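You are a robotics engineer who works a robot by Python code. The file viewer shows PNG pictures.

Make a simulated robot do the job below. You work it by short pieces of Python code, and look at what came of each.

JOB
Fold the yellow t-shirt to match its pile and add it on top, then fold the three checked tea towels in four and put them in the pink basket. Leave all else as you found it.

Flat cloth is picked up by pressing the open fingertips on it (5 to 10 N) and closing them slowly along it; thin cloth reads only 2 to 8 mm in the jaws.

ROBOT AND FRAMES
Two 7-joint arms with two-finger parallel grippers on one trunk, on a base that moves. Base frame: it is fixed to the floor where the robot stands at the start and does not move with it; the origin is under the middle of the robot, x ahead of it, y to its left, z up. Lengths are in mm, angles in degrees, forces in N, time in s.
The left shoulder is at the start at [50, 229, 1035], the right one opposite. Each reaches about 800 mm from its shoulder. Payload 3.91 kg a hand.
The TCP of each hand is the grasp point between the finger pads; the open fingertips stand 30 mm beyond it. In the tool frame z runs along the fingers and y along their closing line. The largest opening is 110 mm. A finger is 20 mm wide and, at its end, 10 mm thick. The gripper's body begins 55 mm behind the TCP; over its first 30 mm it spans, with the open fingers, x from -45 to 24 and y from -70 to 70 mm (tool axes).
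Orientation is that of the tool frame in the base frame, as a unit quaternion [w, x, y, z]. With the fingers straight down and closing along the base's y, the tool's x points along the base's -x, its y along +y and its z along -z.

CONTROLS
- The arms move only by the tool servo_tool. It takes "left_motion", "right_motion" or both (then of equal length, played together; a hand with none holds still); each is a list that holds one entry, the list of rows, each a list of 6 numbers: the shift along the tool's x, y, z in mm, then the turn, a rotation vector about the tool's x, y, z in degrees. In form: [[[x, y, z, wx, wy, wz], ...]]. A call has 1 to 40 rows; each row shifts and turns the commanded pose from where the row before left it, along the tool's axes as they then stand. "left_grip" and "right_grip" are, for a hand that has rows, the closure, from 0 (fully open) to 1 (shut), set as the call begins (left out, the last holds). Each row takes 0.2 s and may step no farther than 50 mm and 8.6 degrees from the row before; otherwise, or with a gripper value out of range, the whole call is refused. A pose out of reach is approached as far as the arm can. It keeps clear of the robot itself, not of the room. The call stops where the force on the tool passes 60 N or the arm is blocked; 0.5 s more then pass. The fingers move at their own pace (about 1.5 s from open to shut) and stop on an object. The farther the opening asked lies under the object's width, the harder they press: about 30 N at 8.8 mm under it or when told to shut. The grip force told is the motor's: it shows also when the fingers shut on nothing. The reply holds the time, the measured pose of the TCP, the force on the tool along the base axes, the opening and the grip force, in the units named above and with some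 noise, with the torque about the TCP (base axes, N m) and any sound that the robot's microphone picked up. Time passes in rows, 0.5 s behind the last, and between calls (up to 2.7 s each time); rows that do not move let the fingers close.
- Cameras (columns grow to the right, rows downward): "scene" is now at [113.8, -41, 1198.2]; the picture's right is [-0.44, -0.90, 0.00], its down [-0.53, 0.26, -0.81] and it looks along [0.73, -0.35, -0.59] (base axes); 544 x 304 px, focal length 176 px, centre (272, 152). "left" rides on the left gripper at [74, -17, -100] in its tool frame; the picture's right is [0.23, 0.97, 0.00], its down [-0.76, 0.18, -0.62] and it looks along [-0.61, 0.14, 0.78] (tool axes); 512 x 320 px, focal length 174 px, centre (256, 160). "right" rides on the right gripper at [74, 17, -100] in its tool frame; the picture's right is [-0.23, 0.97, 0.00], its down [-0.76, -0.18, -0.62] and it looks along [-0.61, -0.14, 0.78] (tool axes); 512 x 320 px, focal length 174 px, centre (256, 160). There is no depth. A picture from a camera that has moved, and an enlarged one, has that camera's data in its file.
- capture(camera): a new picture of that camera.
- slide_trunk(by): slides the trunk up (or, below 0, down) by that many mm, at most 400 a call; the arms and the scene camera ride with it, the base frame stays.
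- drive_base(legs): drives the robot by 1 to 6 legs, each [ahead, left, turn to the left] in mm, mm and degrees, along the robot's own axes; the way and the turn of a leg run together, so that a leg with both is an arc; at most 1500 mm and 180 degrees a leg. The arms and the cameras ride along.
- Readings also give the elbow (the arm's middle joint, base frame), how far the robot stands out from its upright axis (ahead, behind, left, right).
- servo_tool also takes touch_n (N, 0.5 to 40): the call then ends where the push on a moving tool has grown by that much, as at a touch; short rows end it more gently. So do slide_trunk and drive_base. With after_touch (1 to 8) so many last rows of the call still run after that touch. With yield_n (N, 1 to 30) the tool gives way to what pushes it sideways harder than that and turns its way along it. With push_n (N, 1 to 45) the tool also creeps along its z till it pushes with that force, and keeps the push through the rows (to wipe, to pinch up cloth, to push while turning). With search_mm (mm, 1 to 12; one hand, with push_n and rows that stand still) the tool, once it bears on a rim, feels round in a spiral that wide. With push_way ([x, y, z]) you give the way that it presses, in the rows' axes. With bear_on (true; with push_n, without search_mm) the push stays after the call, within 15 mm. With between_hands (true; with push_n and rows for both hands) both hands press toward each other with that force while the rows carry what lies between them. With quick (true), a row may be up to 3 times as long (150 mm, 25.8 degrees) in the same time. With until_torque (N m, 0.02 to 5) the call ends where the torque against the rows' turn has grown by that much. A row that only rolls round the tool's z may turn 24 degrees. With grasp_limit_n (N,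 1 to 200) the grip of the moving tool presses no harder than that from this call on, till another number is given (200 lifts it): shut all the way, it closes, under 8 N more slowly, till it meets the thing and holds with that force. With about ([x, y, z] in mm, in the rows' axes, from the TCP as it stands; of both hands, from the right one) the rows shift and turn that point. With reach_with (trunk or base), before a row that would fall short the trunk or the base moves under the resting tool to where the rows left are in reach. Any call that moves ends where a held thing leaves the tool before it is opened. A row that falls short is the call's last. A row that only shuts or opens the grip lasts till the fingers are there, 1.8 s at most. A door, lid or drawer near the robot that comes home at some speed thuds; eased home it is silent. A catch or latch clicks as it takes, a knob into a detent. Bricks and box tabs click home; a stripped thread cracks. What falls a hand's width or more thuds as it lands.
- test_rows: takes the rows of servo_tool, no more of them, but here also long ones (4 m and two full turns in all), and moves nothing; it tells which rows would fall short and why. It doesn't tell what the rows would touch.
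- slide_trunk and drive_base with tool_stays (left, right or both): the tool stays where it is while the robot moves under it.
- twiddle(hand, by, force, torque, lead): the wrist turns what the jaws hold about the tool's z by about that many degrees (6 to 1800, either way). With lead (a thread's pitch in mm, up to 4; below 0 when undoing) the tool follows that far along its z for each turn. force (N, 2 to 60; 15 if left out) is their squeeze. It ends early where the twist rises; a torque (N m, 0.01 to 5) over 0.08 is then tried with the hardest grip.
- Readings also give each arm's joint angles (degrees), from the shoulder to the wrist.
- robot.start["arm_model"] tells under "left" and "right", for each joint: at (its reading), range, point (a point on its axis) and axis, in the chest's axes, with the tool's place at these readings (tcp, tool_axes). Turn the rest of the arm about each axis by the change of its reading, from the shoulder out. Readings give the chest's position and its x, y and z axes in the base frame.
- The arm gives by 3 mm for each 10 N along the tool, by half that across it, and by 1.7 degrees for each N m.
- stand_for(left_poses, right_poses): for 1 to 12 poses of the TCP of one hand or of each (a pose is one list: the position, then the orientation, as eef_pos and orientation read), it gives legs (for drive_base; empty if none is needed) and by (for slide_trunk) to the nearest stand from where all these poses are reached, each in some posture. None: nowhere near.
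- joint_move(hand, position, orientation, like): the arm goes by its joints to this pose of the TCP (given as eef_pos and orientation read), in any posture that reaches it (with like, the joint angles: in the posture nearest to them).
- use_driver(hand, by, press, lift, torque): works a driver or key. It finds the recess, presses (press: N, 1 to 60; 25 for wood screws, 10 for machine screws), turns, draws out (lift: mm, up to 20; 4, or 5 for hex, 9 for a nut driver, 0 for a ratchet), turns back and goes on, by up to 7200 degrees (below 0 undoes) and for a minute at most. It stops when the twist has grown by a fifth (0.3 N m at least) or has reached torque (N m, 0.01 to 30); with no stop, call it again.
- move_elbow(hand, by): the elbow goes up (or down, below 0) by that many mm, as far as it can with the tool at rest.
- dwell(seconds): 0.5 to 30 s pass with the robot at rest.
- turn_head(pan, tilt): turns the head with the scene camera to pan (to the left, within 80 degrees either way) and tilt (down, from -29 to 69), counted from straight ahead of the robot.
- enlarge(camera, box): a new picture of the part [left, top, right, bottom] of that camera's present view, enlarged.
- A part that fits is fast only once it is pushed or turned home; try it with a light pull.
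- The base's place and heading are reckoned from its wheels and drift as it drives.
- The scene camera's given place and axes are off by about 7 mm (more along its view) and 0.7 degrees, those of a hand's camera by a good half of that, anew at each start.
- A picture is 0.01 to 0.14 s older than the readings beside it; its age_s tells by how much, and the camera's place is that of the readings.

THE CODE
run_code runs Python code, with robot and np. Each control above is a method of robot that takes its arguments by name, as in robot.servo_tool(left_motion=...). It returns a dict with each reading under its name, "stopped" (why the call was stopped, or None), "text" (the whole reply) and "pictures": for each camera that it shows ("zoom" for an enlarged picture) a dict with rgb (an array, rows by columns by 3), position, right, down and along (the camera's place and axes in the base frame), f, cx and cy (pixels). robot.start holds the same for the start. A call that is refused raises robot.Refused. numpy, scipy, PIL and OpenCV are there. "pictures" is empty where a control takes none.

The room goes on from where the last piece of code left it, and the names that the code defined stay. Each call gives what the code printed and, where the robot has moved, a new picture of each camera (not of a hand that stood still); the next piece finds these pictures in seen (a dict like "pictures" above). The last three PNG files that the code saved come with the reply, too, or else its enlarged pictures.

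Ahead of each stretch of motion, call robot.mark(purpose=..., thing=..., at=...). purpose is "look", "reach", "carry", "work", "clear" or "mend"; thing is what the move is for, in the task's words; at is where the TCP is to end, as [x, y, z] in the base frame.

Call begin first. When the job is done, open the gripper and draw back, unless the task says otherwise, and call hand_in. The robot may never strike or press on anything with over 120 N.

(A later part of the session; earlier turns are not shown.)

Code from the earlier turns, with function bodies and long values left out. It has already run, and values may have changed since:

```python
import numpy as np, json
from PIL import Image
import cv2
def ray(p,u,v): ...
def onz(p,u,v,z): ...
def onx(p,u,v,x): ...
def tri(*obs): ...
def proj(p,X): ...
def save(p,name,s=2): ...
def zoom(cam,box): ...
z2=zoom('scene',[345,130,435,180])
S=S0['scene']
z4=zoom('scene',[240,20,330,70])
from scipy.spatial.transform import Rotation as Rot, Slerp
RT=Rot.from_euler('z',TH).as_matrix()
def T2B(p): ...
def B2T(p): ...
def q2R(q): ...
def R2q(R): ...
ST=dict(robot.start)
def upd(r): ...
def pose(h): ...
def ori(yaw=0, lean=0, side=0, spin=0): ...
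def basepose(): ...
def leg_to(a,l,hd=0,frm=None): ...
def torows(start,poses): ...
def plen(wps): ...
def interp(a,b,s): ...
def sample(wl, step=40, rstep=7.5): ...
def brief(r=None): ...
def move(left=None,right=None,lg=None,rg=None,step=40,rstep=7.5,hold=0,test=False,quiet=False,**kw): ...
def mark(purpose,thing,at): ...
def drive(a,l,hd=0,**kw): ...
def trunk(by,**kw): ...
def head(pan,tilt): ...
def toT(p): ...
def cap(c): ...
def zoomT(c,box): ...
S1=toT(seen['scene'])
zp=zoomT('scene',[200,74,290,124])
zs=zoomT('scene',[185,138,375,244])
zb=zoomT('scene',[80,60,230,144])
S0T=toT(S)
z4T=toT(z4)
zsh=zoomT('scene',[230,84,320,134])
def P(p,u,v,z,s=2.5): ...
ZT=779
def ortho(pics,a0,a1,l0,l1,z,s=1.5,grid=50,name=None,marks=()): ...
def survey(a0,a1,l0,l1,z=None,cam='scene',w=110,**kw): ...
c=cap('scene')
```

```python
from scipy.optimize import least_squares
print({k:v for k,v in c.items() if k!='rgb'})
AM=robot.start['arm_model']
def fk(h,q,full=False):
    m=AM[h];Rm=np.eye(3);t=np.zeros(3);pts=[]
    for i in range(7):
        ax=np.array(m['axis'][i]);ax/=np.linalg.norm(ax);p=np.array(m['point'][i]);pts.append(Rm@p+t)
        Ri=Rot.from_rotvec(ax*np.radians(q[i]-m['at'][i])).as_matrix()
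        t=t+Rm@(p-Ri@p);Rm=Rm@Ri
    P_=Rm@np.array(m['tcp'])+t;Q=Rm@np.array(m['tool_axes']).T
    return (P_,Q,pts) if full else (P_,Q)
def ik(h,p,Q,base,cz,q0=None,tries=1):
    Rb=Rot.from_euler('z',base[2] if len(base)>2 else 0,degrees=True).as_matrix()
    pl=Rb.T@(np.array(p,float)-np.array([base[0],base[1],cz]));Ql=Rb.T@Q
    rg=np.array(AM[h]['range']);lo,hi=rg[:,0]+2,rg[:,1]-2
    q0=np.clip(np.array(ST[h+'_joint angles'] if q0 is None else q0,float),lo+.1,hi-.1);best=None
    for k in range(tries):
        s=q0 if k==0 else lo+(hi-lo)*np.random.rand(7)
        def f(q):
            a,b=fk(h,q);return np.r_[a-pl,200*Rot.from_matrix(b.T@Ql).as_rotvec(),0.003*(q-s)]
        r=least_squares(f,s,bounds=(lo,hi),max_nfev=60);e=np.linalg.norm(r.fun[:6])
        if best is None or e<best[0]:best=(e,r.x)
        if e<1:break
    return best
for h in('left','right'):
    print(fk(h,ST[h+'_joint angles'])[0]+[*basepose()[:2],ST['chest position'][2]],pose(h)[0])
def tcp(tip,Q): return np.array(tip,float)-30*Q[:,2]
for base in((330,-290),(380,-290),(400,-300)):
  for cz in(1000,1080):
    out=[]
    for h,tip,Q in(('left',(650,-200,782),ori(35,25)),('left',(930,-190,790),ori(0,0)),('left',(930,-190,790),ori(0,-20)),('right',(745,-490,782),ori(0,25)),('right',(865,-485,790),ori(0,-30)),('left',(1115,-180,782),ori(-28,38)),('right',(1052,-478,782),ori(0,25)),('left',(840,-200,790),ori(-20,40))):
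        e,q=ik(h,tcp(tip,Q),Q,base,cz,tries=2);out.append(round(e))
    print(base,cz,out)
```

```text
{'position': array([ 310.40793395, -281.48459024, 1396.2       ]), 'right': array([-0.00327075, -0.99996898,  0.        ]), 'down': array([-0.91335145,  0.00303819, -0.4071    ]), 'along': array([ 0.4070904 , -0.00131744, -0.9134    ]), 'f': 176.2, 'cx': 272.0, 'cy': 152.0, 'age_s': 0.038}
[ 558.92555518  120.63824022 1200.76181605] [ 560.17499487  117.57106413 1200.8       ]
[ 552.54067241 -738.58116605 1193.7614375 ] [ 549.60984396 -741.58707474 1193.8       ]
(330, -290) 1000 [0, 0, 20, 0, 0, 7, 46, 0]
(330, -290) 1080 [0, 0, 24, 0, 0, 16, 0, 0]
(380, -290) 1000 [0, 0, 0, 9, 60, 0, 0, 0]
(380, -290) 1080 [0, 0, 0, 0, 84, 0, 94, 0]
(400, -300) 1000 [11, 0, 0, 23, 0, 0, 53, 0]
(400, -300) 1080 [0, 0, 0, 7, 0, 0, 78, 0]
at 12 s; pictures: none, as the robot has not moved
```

```python
mark('reach','yellow t-shirt',[650,-200,860])
head(0,42)
trunk(-170)
drive(330,-285,0,touch_n=15)
# shirt frame
NC=np.array([876,-61.]);HC=np.array([899,-510.]);ax_=(HC-NC)/np.linalg.norm(HC-NC);nn=np.array([-ax_[1],ax_[0]]);print(ax_,nn)
QL=ori(35,15);QR=ori(3,15)
gL=np.array([653,-203,ZT+45.]);gR=np.array([748,-483,ZT+45.])
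move(left=[(tcp(gL+[0,60,70],QL),QL),(tcp(gL,QL),QL)],right=[(tcp(gR+[0,-40,70],QR),QR),(tcp(gR,QR),QR)],test=True)
```

```text
t 15.9
 l [ 560.   117.3 1031.8] z->[-0. -0. -1.] F[-0.1 -0.   0.1] w110.0 g0 j[ 108   85  -86  116  102 -109   33]
 r [ 549.6 -742.  1025. ] z->[-0. -0. -1.] F[-0.  -0.2  0.1] w110.0 g0 j[ 16 109 -10 110 110 -91  16]
 base [ 219.1 -279.9   -0.2] chest z 1105
t 18.8
 l [ 669.6  114.  1031.3] z->[-0. -0. -1.] F[-0.1 -0.1  0. ] w110.0 g0 j[ 108   85  -86  116  102 -109   32]
 r [ 659.8 -745.4 1024.1] z->[-0. -0. -1.] F[-0.   0.1  0.1] w110.0 g0 j[ 16 109 -10 110 110 -91  16]
 base [ 326.8 -285.     0. ] chest z 1105
[ 0.05115787 -0.99869058] [0.99869058 0.05115787]
every row is in reach
at 19 s; pictures: scene, right, left
```

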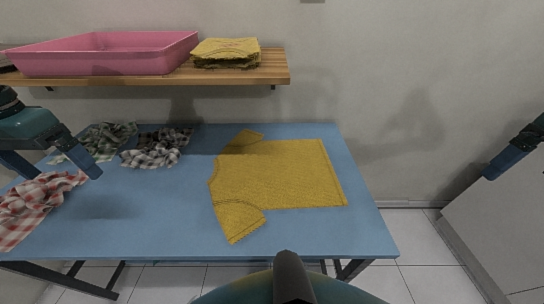

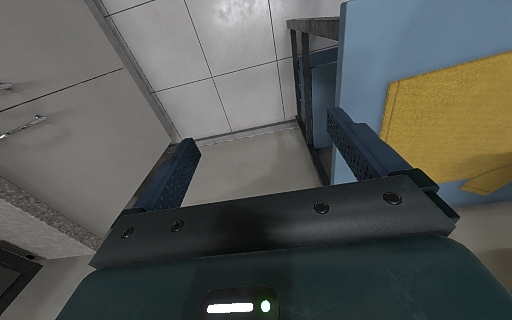

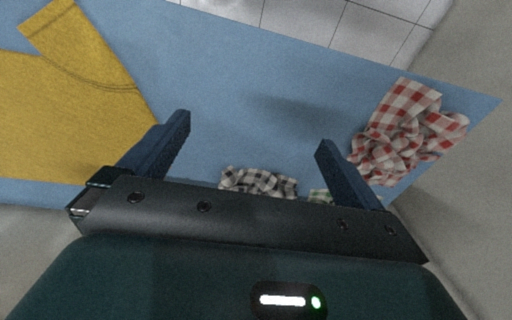

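```python
pics1=survey(580,1200,-620,0,name='a.png',s=1.5)
ortho([cap('left')],580,1200,-620,0,ZT+3,name='b.png',s=1.3);ortho([cap('right')],580,1200,-620,0,ZT+3,name='c.png',s=1.3);
```

```text
at 19 s; pictures: a.png, b.png, c.png
```

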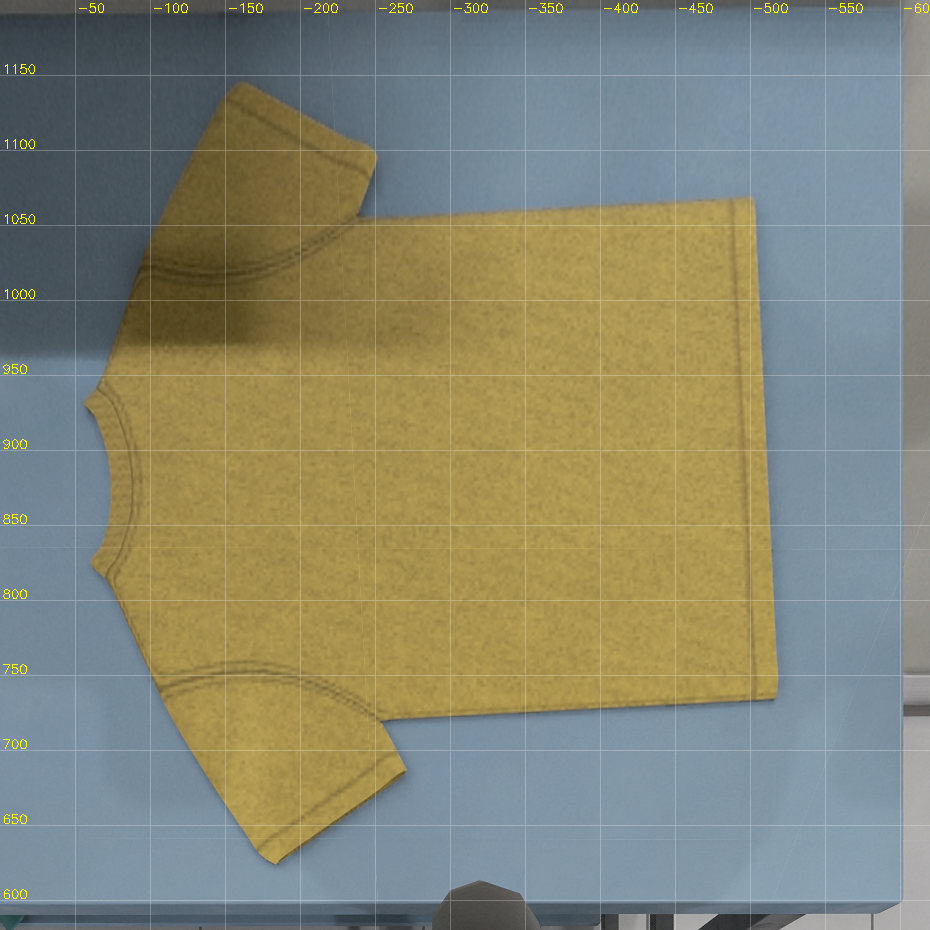

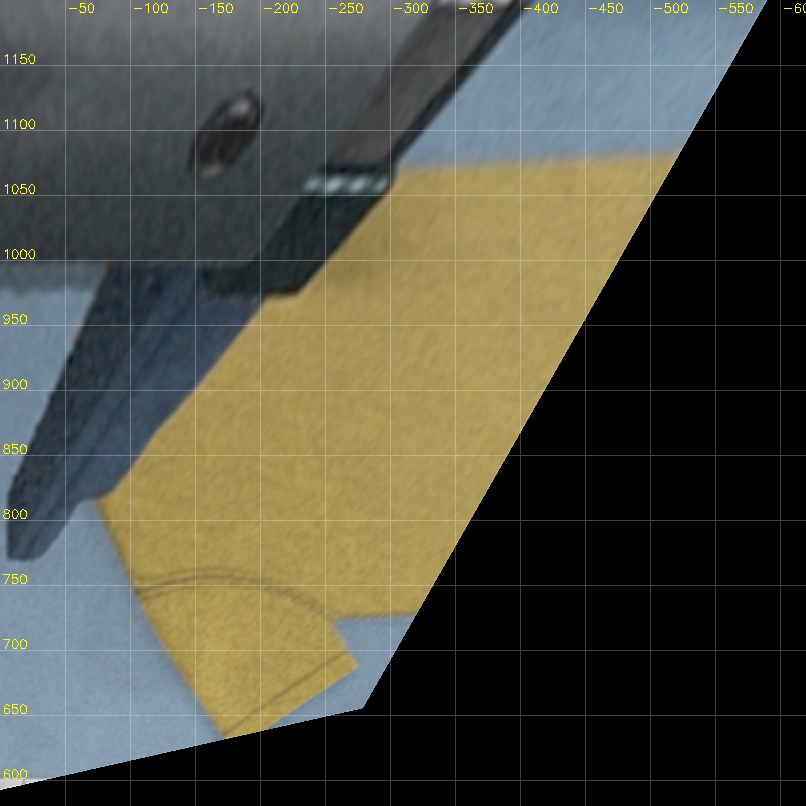

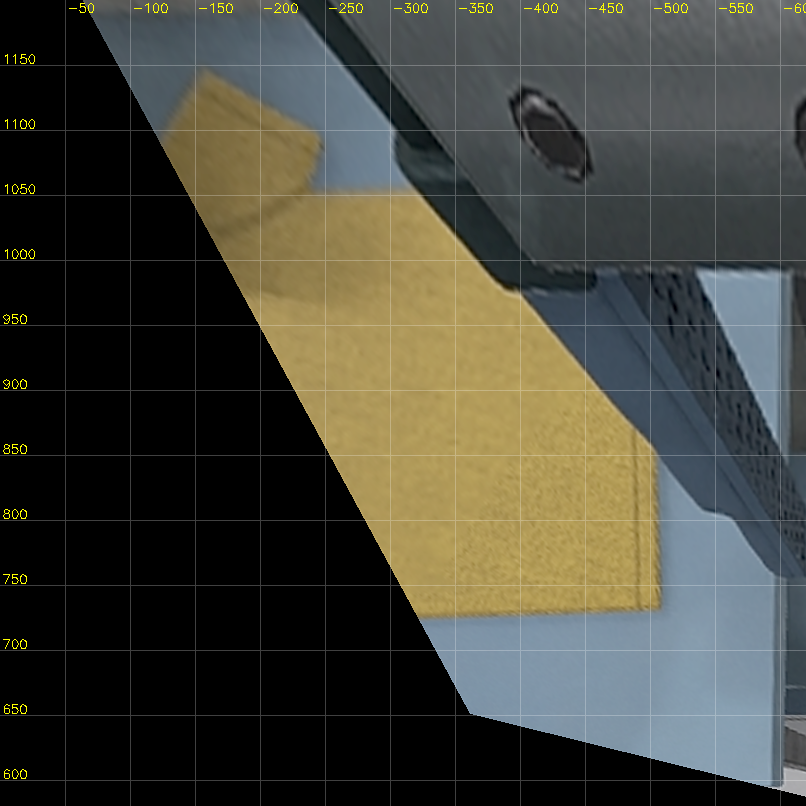

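```python
def G(w): return float(np.clip(1-w/110.,0,1))
QL=ori(35,8);QR=ori(3,8)
gL=np.array([657,-201,ZT+28.]);gR=np.array([747,-480,ZT+28.])
mark('reach','yellow t-shirt',tcp(gL,QL))
move(left=[(tcp(gL+[0,60,70],QL),QL),(tcp(gL,QL),QL)],right=[(tcp(gR+[0,-40,70],QR),QR),(tcp(gR,QR),QR)],lg=G(44),rg=G(44),hold=2)
def tips(h,w=None):
    p,Q=pose(h);w=ST[h+'_width'] if w is None else w
    return [p+30*Q[:,2]+s*(w/2+5)*Q[:,1] for s in(-1,1)]
def view(pt,w=100,name='a.png',cam='scene',s=2,marks=()):
    f=cap(cam);u,v=proj(f,pt);Hh,Ww=f['rgb'].shape[:2];h=int(w*Hh/Ww)
    u=int(np.clip(u-w/2,0,Ww-w));v=int(np.clip(v-h/2,0,Hh-h));z=zoomT(cam,[u,v,u+w,v+h])
    im=cv2.resize(np.asarray(z['rgb']).astype(np.uint8),None,fx=s,fy=s,interpolation=cv2.INTER_CUBIC);im=(255*(im/255.)**0.8).astype(np.uint8)
    for m in marks:
        x,y=proj(z,m)*s;cv2.circle(im,(int(x),int(y)),3,(255,0,255),-1)
    Image.fromarray(im).save(name);return z
za=view([700,-340,800],w=220,marks=tips('left')+tips('right'))
```

```text
t 21.4
 l [ 653.9 -202.8  835.8] z->[ 0.12  0.08 -0.99] F[-0.5  0.   0. ] w43.9 g0 j[  86   29 -103  126   72  -86  135]
 r [ 743.1 -479.8  837.2] z->[ 0.14  0.   -0.99] F[-0.1  0.1  0.2] w43.6 g0 j[-62 143  39 118  88 -48  71]
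 base [ 327. -285.    0.] chest z 1105
 left joints allow a turn about the tool's z of: [310.0, -40.0] | right joints allow a turn about the tool's z of: [100.0, -240.0]
at 21 s; pictures: scene, right, left, a.png
```

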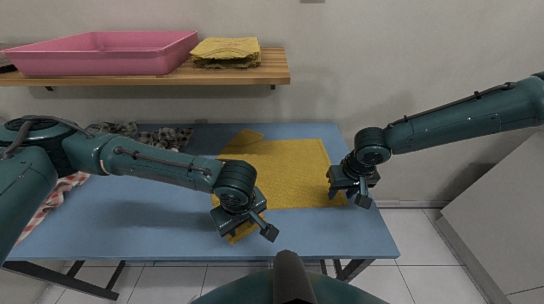

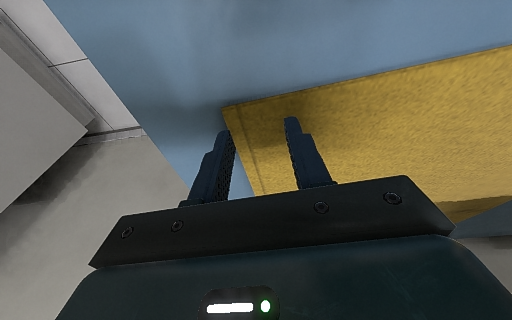

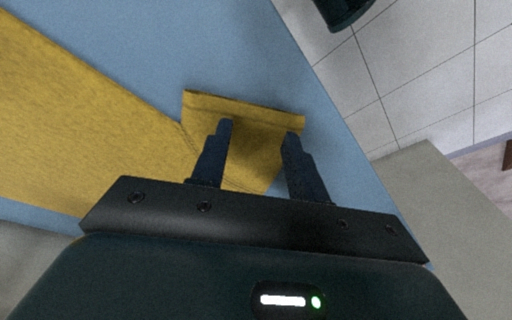

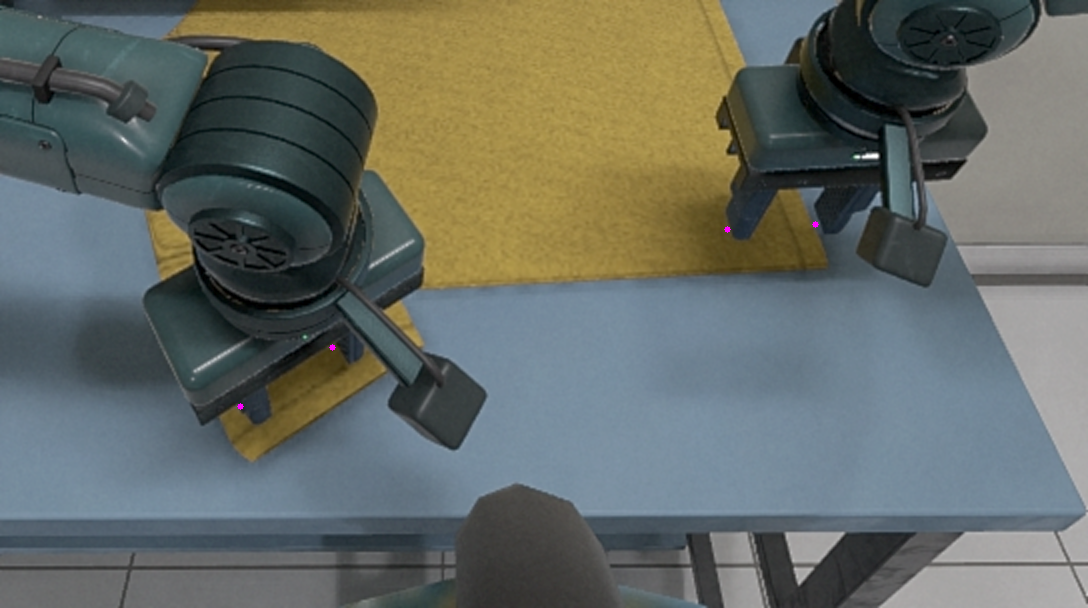

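```python
ortho([cap('left')],590,760,-300,-110,ZT+3,name='b.png',s=3.5,grid=20,marks=tips('left'));ortho([cap('right')],680,850,-570,-380,ZT+3,name='c.png',s=3.5,grid=20,marks=tips('right'));
print(B2T(ST['left_elbow']),B2T(ST['right_elbow']))
```

```text
[ 659.20978995   76.37337775 1079.1       ] [ 609.21680084 -690.73099653 1210.9       ]
at 21 s; pictures: b.png, c.png
```

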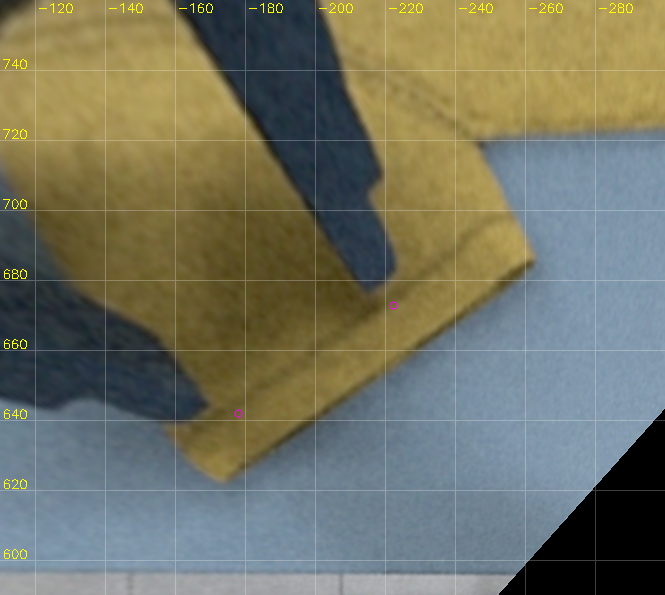

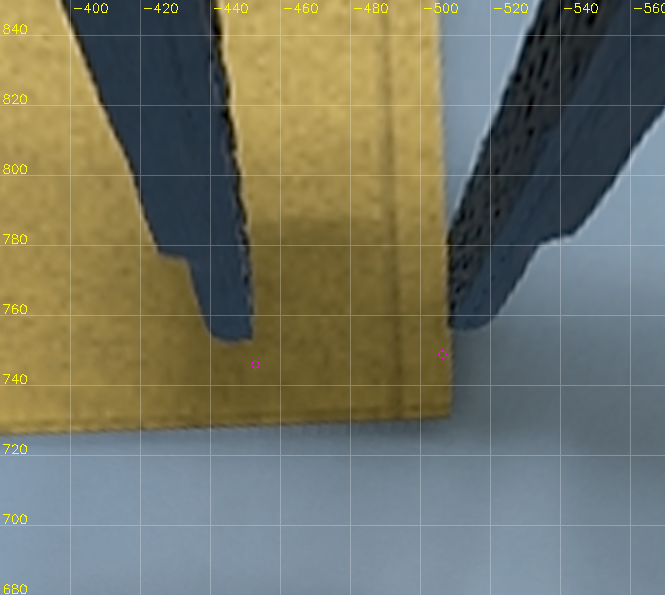

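```python
def still(hs,n,lg=None,rg=None,quiet=False,**kw):
    a={h+'_motion':[[[0.]*6]*n] for h in hs}
    if lg is not None:a['left_grip']=lg
    if rg is not None:a['right_grip']=rg
    r=upd(robot.servo_tool(**a,**kw))
    if not quiet or r['stopped']:brief(r)
    return r
B=('left','right')
gL=np.array([655,-194,ZT+8.]);gR=np.array([744,-473,ZT+8.])
move(left=[(tcp(gL,QL),QL)],right=[(tcp(gR,QR),QR)],step=8,touch_n=3)
still(B,6,push_n=7)
print(tips('left'),tips('right'))
```

```text
t 22.7
 l [ 651.7 -196.5  817.2] z->[ 0.12  0.08 -0.99] F[-0.5 -0.2  0.2] w43.9 g0 j[  84   30 -105  126   69  -84  135]
 r [ 739.9 -473.   816.8] z->[ 0.14  0.01 -0.99] F[-0.3 -0.1  0. ] w43.6 g0 j[-65 145  38 117  83 -46  75]
 base [ 327. -285.    0.] chest z 1105
 left joints allow a turn about the tool's z of: [310.0, -40.0] | right joints allow a turn about the tool's z of: [90.0, -240.0]
t 24.1
 l [ 651.5 -196.7  814.9] z->[ 0.12  0.08 -0.99] F[-0.2 -0.5  8.1] w43.8 g0 j[  83   30 -105  126   68  -84  135]
 r [ 740.4 -472.9  810.3] z->[ 0.15  0.01 -0.99] F[-0.9 -0.7  7.8] w43.6 g0 j[-66 146  38 116  82 -46  76]
 base [ 326.9 -285.     0. ] chest z 1105
 left joints allow a turn about the tool's z of: [320.0, -40.0] | right joints allow a turn about the tool's z of: [90.0, -240.0]
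[array([ 670.42515135, -216.34116961,  785.27009979]), array([ 639.49896079, -172.31861299,  785.11120878])] [array([ 746.28188793, -499.39291196,  780.60487166]), array([ 743.31953366, -445.87485068,  780.64454915])]
at 24 s; pictures: scene, right, left
```

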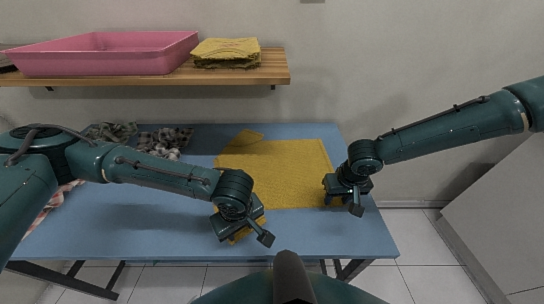

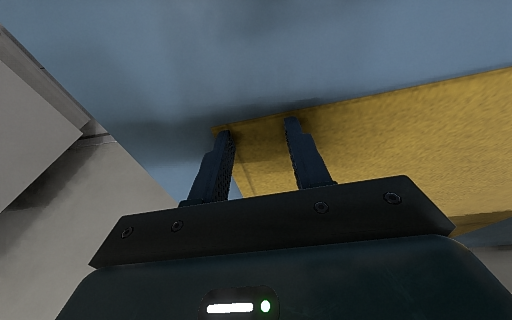

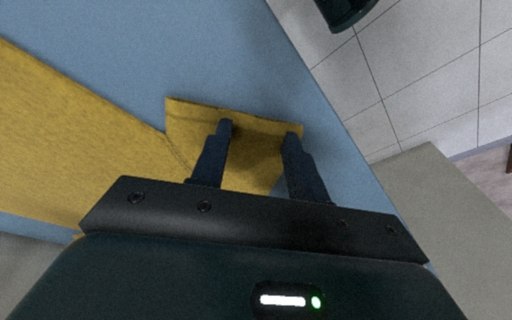

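```python
rl=[[0,0,0,0,0,0]]+[[0,-3,0,0,0,0]]*3+[[0,0,0,0,0,0]]*4
rr=[[0,0,0,0,0,0]]+[[0,5.5,0,0,0,0]]*3+[[0,0,0,0,0,0]]*4
r=upd(robot.servo_tool(left_motion=[rl],right_motion=[rr],left_grip=1.0,right_grip=1.0,push_n=7));brief(r)
def handviews(name='b.png',box=(176,70,336,170)):
    ims=[np.asarray(zoom(h,box)['rgb']).astype(np.uint8) for h in B]
    im=np.hstack([i[::-1,::-1] for i in ims]);im=(255*(im/255.)**0.75).astype(np.uint8);save(im,name,1.4)
handviews();za=view([700,-340,800],w=220)
```

```text
t 30.0
 l [ 654.7 -201.   815.1] z->[ 0.12  0.08 -0.99] F[-1.6  1.5  7.2] w4.8 g7 j[  83   29 -105  125   69  -84  134]
 r [ 740.6 -465.8  810.6] z->[ 0.15  0.01 -0.99] F[ 0.  -1.7  6.1] w3.6 g30 j[-66 147  38 116  82 -46  77]
 base [ 326.9 -285.     0. ] chest z 1105
 right hand out of reach, approached as far as the arm can: row 3 (row 3: joint 1, 2 at its end (1 is at the shoulder); short by 3.0 mm and 0.0 degrees) | left joints allow a turn about the tool's z of: [310.0, -40.0] | right joints allow a turn about the tool's z of: [90.0, -240.0]
at 30 s; pictures: scene, right, left, b.png, a.png
```

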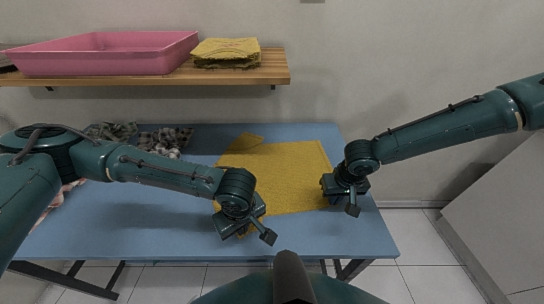

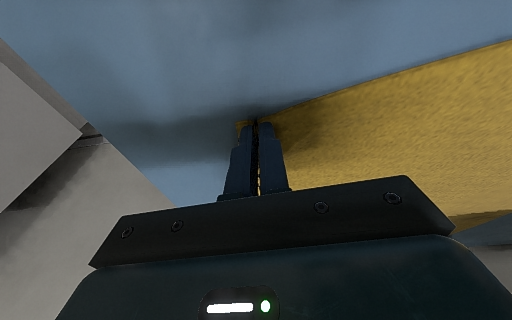

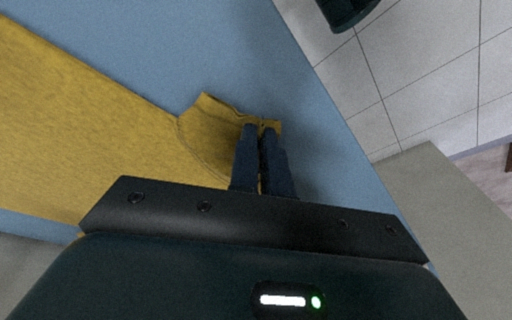

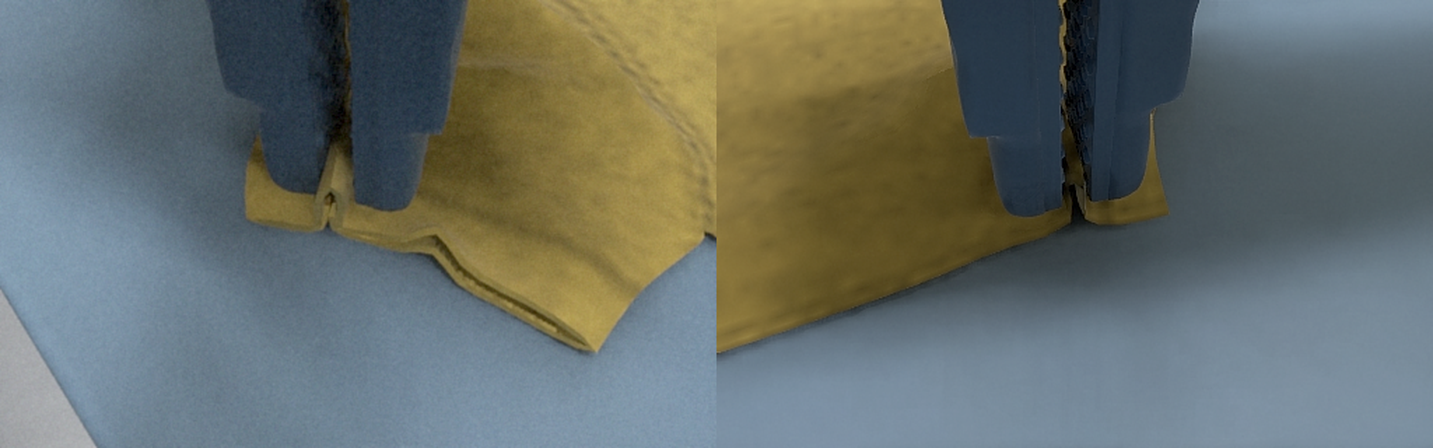

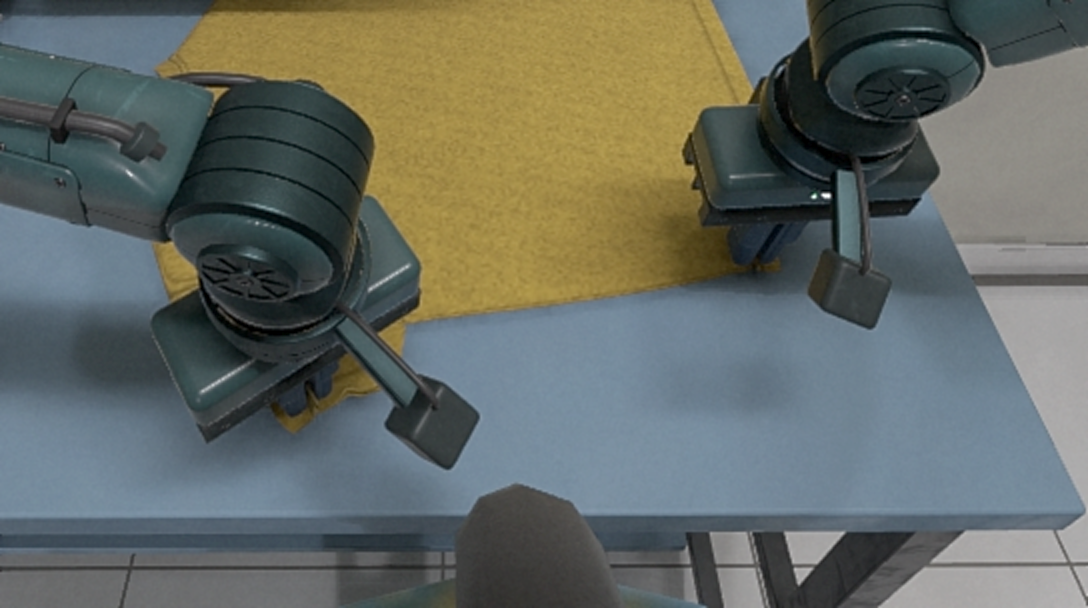

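```python
def toT(p,scene=None):
    q=dict(p)
    for k in('position','right','down','along'):q[k]=B2T(p[k])
    if scene is None: scene=np.asarray(p['rgb']).shape[0]==304
    if scene:   # small correction of the scene camera, found from the fingertips
        Rc=Rot.from_rotvec(-q['down']*np.radians(0.35)).as_matrix()
        for k in('right','down','along'):q[k]=Rc@q[k]
        q['position']=q['position']-4.5*q['right']+np.array([-1.5,0,0])
    return q
pics1=survey(580,1200,-620,0,name='a.png',s=1.5,marks=tips('left')+tips('right'))
```

```text
at 30 s; pictures: a.png
```

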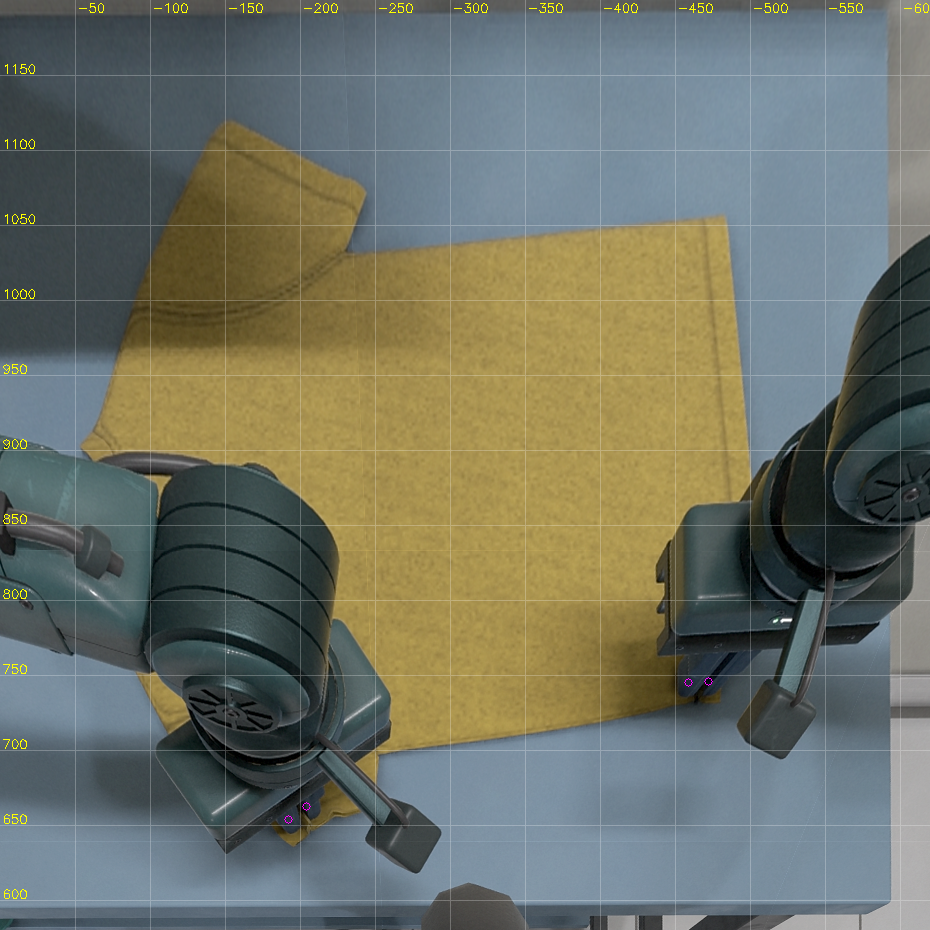

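```python
def tip(h):
    p,Q=pose(h);return p+30*Q[:,2]
def rot_about(axis,deg): 
    axis=np.array(axis,float);return Rot.from_rotvec(axis/np.linalg.norm(axis)*np.radians(deg)).as_matrix()
def W(t,Q): return (tcp(t,Q),Q)
tL,tR=tip('left'),tip('right');QL,QR=pose('left')[1],pose('right')[1]
Y=[0,1,0]
pl=[W(tL+[-15,-2,10],rot_about(Y,6)@QL),W(tL+[-85,-4,14],rot_about(Y,30)@QL)]
pr=[W(tR+[-15,3,10],rot_about(Y,6)@QR),W(tR+[-105,4,14],rot_about(Y,30)@QR)]
print(pl[-1][1][:,2])
move(left=pl,right=pr,test=True,step=20)
e1=[W(tL+[-85+130,-4,120],rot_about(Y,45)@QL),W(tL+[-85+250,-4,25],rot_about(Y,50)@QL)]
e2=[W(tR+[-105+55,4,55],rot_about(Y,50)@QR),W(tR+[-105+110,4,25],rot_about(Y,70)@QR)]
move(left=pl+e1,right=pr+e2,test=True,step=20);
```

```text
[-0.39506267  0.0817587  -0.91500874]
right hand would fall short: row 5 (row 5: joint 1, 2 at its end (1 is at the shoulder); short by 18.0 mm and 6.0 degrees; another posture of the arm reaches the last pose; with reach_with the robot looks for a place from which the rows are in reach)
left hand would fall short: row 20, 21 (row 20: joint 6 at its end (1 is at the shoulder); short by 5.0 mm and 0.0 degrees; no clear posture reaches the last pose from here; it does with the base 100.0 mm ahead and 0.0 to the left; it does with the tool turned by [-23.0, -10.0, 16.0] degrees about the base axes; with reach_with the robot looks for a place from which the rows are in reach)
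right hand would fall short: row 4, 5, 6, 7, 8, 9, 10, 11, 12, 13, 14, 15, 16, 17, 18, 19, 20, 21 (row 4: joint 1, 2 at its end (1 is at the shoulder); short by 10.0 mm and 3.0 degrees; no clear posture reaches the last pose from here; it does with the base 100.0 mm ahead and 0.0 to the left; it does with the tool turned by [-4.0, -14.0, -1.0] degrees about the base axes; with reach_with the robot looks for a place from which the rows are in reach)
at 30 s; pictures: scene
```

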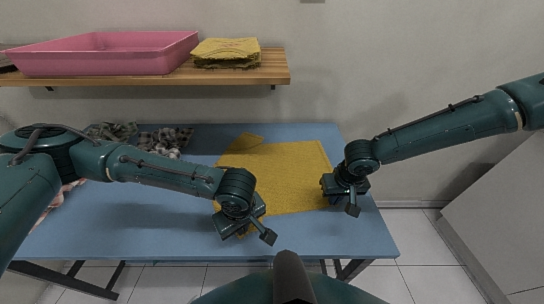

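```python
def ikall(h,p,Q,base=None,cz=None,n=40):
    base=basepose() if base is None else base;cz=ST['chest position'][2] if cz is None else cz
    rg=np.array(AM[h]['range']);out=[]
    for k in range(n):
        s=rg[:,0]+(rg[:,1]-rg[:,0])*np.random.rand(7)
        e,q=ik(h,p,Q,base,cz,q0=s)
        if e<1:
            el=fk(h,q,True)[2][3]+[base[0],base[1],cz];out.append((np.minimum(q-rg[:,0],rg[:,1]-q).min(),q.round(),el.round()))
    return sorted(out,key=lambda x:-x[0])
for x in ikall('right',*W([745,-473,880],ori(3,8)),n=60)[:22]:print(round(x[0]),x[1],x[2])
```

```text
24 [ 87.  52. -88. 120.  81. -87.  65.] [ 584. -745. 1095.]
24 [ 94.  52. -95. 120.  83. -83.  66.] [ 584. -745. 1116.]
24 [ 107.   50. -112.  120.   88.  -74.   66.] [ 584. -738. 1161.]
24 [ 106.   50. -110.  120.   88.  -75.   66.] [ 584. -739. 1156.]
24 [  97.   51. -100.  120.  -95.   81. -114.] [ 584. -744. 1127.]
24 [  87.   52.  -87.  120.  -99.   88. -115.] [ 584. -745. 1093.]
24 [  84.   52.  -85.  120. -100.   89. -115.] [ 584. -745. 1086.]
23 [  80.   51.  -80.  120. -101.   92. -116.] [ 583. -744. 1073.]
22 [ 78.  51. -77. 120.  78. -93.  64.] [ 583. -743. 1065.]
20 [ 120.   45. -127.  120.  -86.   64. -114.] [ 583. -722. 1208.]
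20 [ 75.  51. -74. 120.  77. -95.  64.] [ 583. -742. 1056.]
20 [  75.   51.  -74.  120. -103.   95. -116.] [ 583. -742. 1056.]
18 [ 121.   44. -129.  120.   95.  -63.   66.] [ 583. -718. 1216.]
13 [ 125.   41. -134.  120.  -83.   58. -114.] [ 582. -708. 1234.]
10 [ 128.   40. -137.  120.  -81.   56. -115.] [ 582. -701. 1245.]
9 [-55. 138.  46. 120.  97. -59.  66.] [ 582. -709. 1232.]
8 [  59.   45.  -55.  120. -111.  107. -120.] [ 579. -723.  996.]
7 [-53. 140.  44. 120.  98. -57.  65.] [ 582. -704. 1240.]
7 [ 130.   37. -140.  120.  -79.   53. -115.] [ 581. -691. 1258.]
6 [-52. 141.  42. 120.  99. -55.  65.] [ 582. -699. 1247.]
5 [-51. 142.  41. 120. 100. -54.  65.] [ 581. -697. 1251.]
5 [-61. 135.  54. 120.  93. -65.  66.] [ 584. -723. 1205.]
at 30 s; pictures: none, as the robot has not moved
```

```python
mark('mend','yellow t-shirt',[740,-475,900])
r=upd(robot.servo_tool(right_motion=[[[0,0,0,0,0,0]]+[[0,-3,0,0,0,0]]*2+[[0,0,0,0,0,0]]*2],right_grip=G(44),push_n=3));brief(r)
QR=ori(5,8)
move(right=[W(tip('right')+[-5,-5,40],QR),W([720,-560,920],QR)])
r=upd(robot.joint_move(hand='right',position=list(T2B(tcp([742,-480,865],QR))),orientation=R2q(RT@QR),like=[87,52,-88,120,81,-87,65]));brief(r)
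ortho([zoomT('right',[130,20,400,188])],660,850,-570,-330,ZT+2,name='c.png',s=3.5,grid=20,marks=tips('right'));
pics1=survey(580,1200,-620,0,name='a.png',s=1.5,marks=tips('left')+tips('right'))
```

```text
t 31.9
 l [ 654.8 -201.1  815.1] z->[ 0.12  0.08 -0.99] F[-1.8  1.8  7.4] w4.8 g7 j[  83   29 -105  125   69  -85  134]
 r [ 740.3 -471.3  810.7] z->[ 0.15  0.01 -0.99] F[0.1 1.  2.6] w43.6 g0 j[-66 146  38 117  82 -45  76]
 base [ 327. -285.    0.] chest z 1105
 right joints allow a turn about the tool's z of: [90.0, -240.0]
t 33.9
 l [ 655.  -201.3  815. ] z->[ 0.12  0.08 -0.99] F[-2.   1.8  7.9] w4.8 g7 j[  83   29 -105  125   69  -85  134]
 r [ 716.9 -560.9  949. ] z->[ 0.14  0.02 -0.99] F[-0.3  0.2 -0.1] w43.7 g0 j[-37 122  34 125 101 -64  48]
 base [ 327. -285.    0.] chest z 1105
 right joints allow a turn about the tool's z of: [130.0, -220.0]
t 39.2
 l [ 655.  -201.3  815.1] z->[ 0.12  0.08 -0.99] F[-1.5  1.7  7.2] w4.8 g6 j[  83   29 -105  125   69  -84  134]
 r [ 737.3 -480.9  894.9] z->[ 0.14  0.02 -0.99] F[0.2 0.1 0. ] w43.7 g0 j[ 85  53 -88 121  79 -86  62]
 base [ 327. -285.    0.] chest z 1105
at 39 s; pictures: scene, right, c.png, a.png
```

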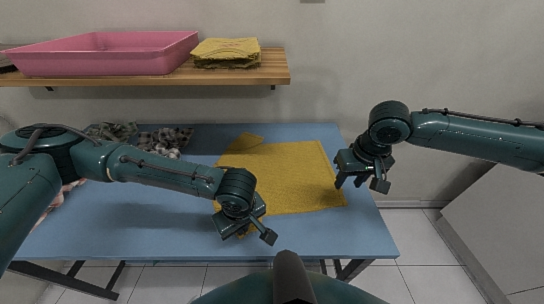

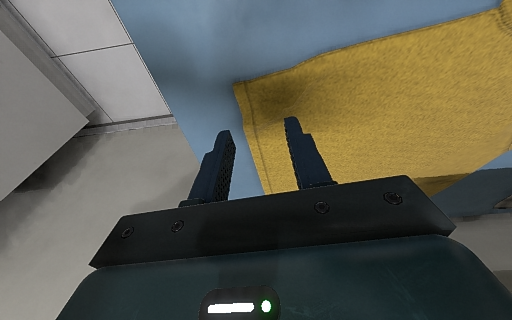

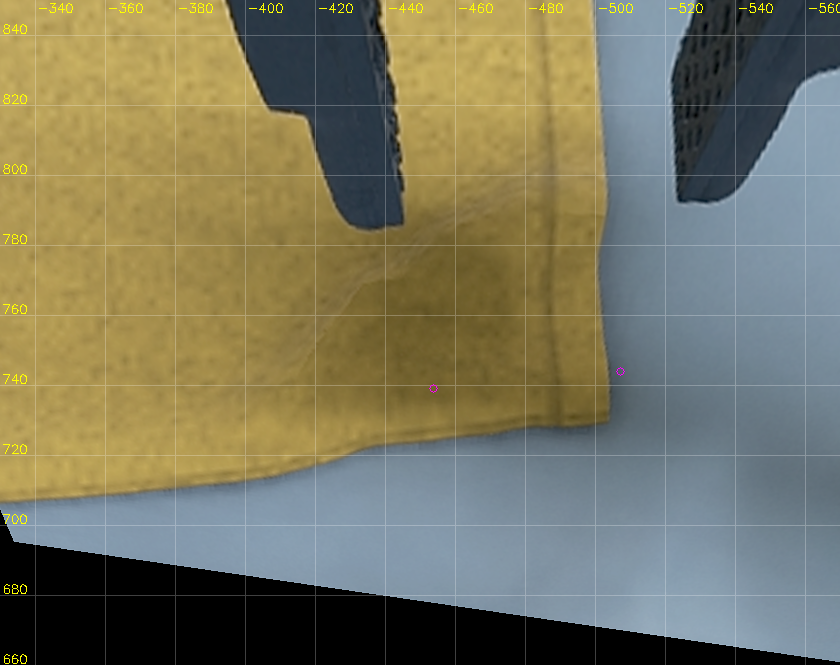

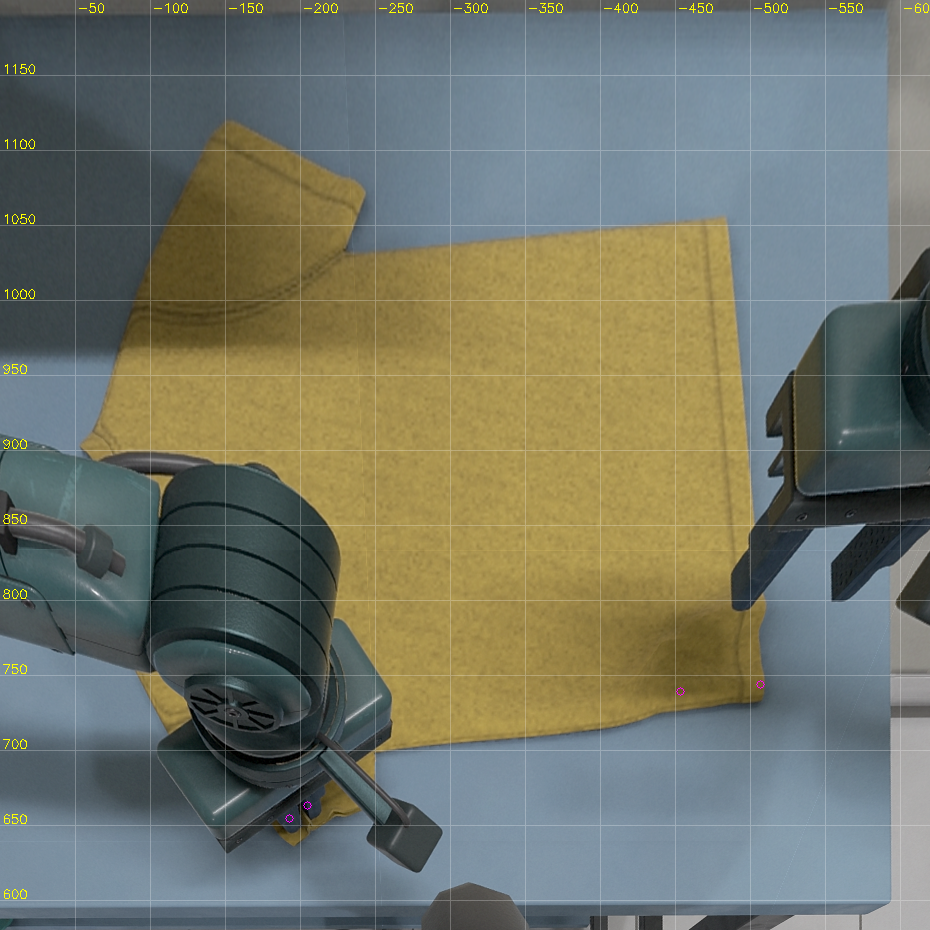

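```python
mark('reach','yellow t-shirt',tcp([741,-469,782],QR))
move(right=[W([741,-469,ZT+9],QR)],step=30,quiet=True)
still(['right'],5,push_n=7)
r=upd(robot.servo_tool(right_motion=[[[0,5,0,0,0,0]]*4+[[0,0,0,0,0,0]]*3],right_grip=1.0,push_n=7));brief(r)
handviews()
tL,tR=tip('left'),tip('right');QL,QR=pose('left')[1],pose('right')[1]
pl=[W(tL+[-15,-2,10],rot_about(Y,6)@QL),W(tL+[-85,-4,14],rot_about(Y,28)@QL)]
pr=[W(tR+[-15,3,10],rot_about(Y,6)@QR),W(tR+[-112,2,14],rot_about(Y,28)@QR)]
move(left=pl,right=pr,test=True,step=20)
e1=[W(tL+[-85+130,-4,120],rot_about(Y,40)@QL),W(tL+[-85+235,-4,25],rot_about(Y,42)@QL)]
e2=[W(tR+[-112+55,4,55],rot_about(Y,50)@QR),W(tR+[-112+110,4,25],rot_about(Y,65)@QR)]
move(left=pl+e1,right=pr+e2,test=True,step=20);
```

```text
t 41.5
 l [ 654.9 -201.3  815.1] z->[ 0.12  0.08 -0.99] F[-1.3  1.6  6.5] w4.8 g7 j[  83   29 -105  125   69  -84  134]
 r [ 738.6 -468.6  809.7] z->[ 0.15  0.01 -0.99] F[-1.2 -1.1  8.3] w43.7 g0 j[ 76  50 -95 117  67 -77  65]
 base [ 326.9 -285.     0. ] chest z 1104
 right joints allow a turn about the tool's z of: [110.0, -240.0]
t 43.3
 l [ 654.9 -201.3  815.1] z->[ 0.12  0.08 -0.99] F[-1.7  1.7  7.2] w4.8 g7 j[  83   29 -105  125   69  -85  134]
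 r [ 738.  -449.2  809.4] z->[ 0.15  0.01 -0.99] F[-1.  -2.7  8.2] w5.3 g4 j[ 76  46 -95 116  67 -78  68]
 base [ 327. -285.    0.] chest z 1104
 right joints allow a turn about the tool's z of: [110.0, -250.0]
every row is in reach
every row is in reach
at 43 s; pictures: scene, right, b.png
```

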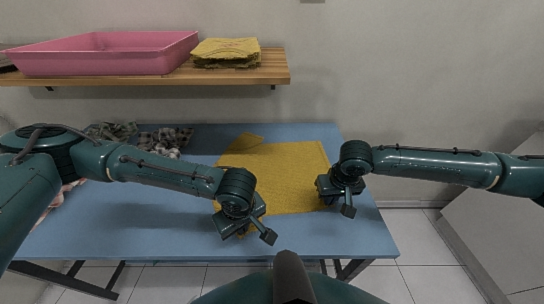

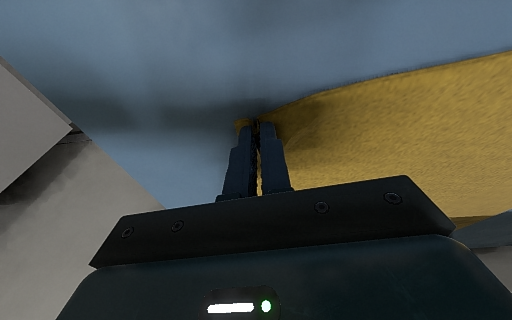

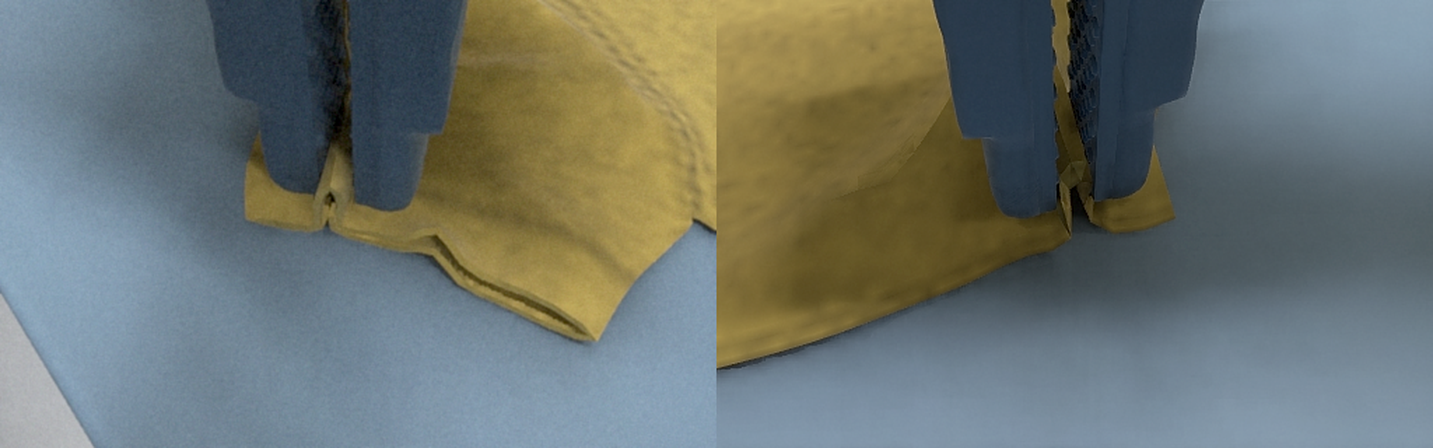

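```python
pl=[W(tL+[-15,-2,10],rot_about(Y,6)@QL),W(tL+[-95,-4,14],rot_about(Y,30)@QL)]
pr=[W(tR+[-15,0,10],rot_about(Y,6)@QR),W(tR+[-108,-2,14],rot_about(Y,30)@QR)]
t_=move(left=pl,right=pr,test=True,step=15)
if 'every row' in t_['text']:
    mark('work','yellow t-shirt',pl[-1][0])
    move(left=pl,right=pr,step=15,rstep=5,lg=1.0,rg=1.0)
    pics1=survey(540,1160,-620,0,name='a.png',s=1.5,marks=tips('left')+tips('right'));handviews()
```

```text
every row is in reach
t 45.2
 l [ 575.4 -205.3  824.6] z->[-0.39  0.08 -0.92] F[ 0.7 -0.1 -0.3] w4.7 g6 j[ 77  29 -99 121  96 -87 126]
 r [ 644.9 -450.8  818.8] z->[-0.37  0.01 -0.93] F[-0.1 -0.   0.1] w5.1 g3 j[ 74  46 -92 115  95 -90  64]
 base [ 327. -285.    0.] chest z 1104
 left joints allow a turn about the tool's z of: [290.0, -50.0] | right joints allow a turn about the tool's z of: [110.0, -230.0]
at 45 s; pictures: scene, right, left, a.png, b.png
```

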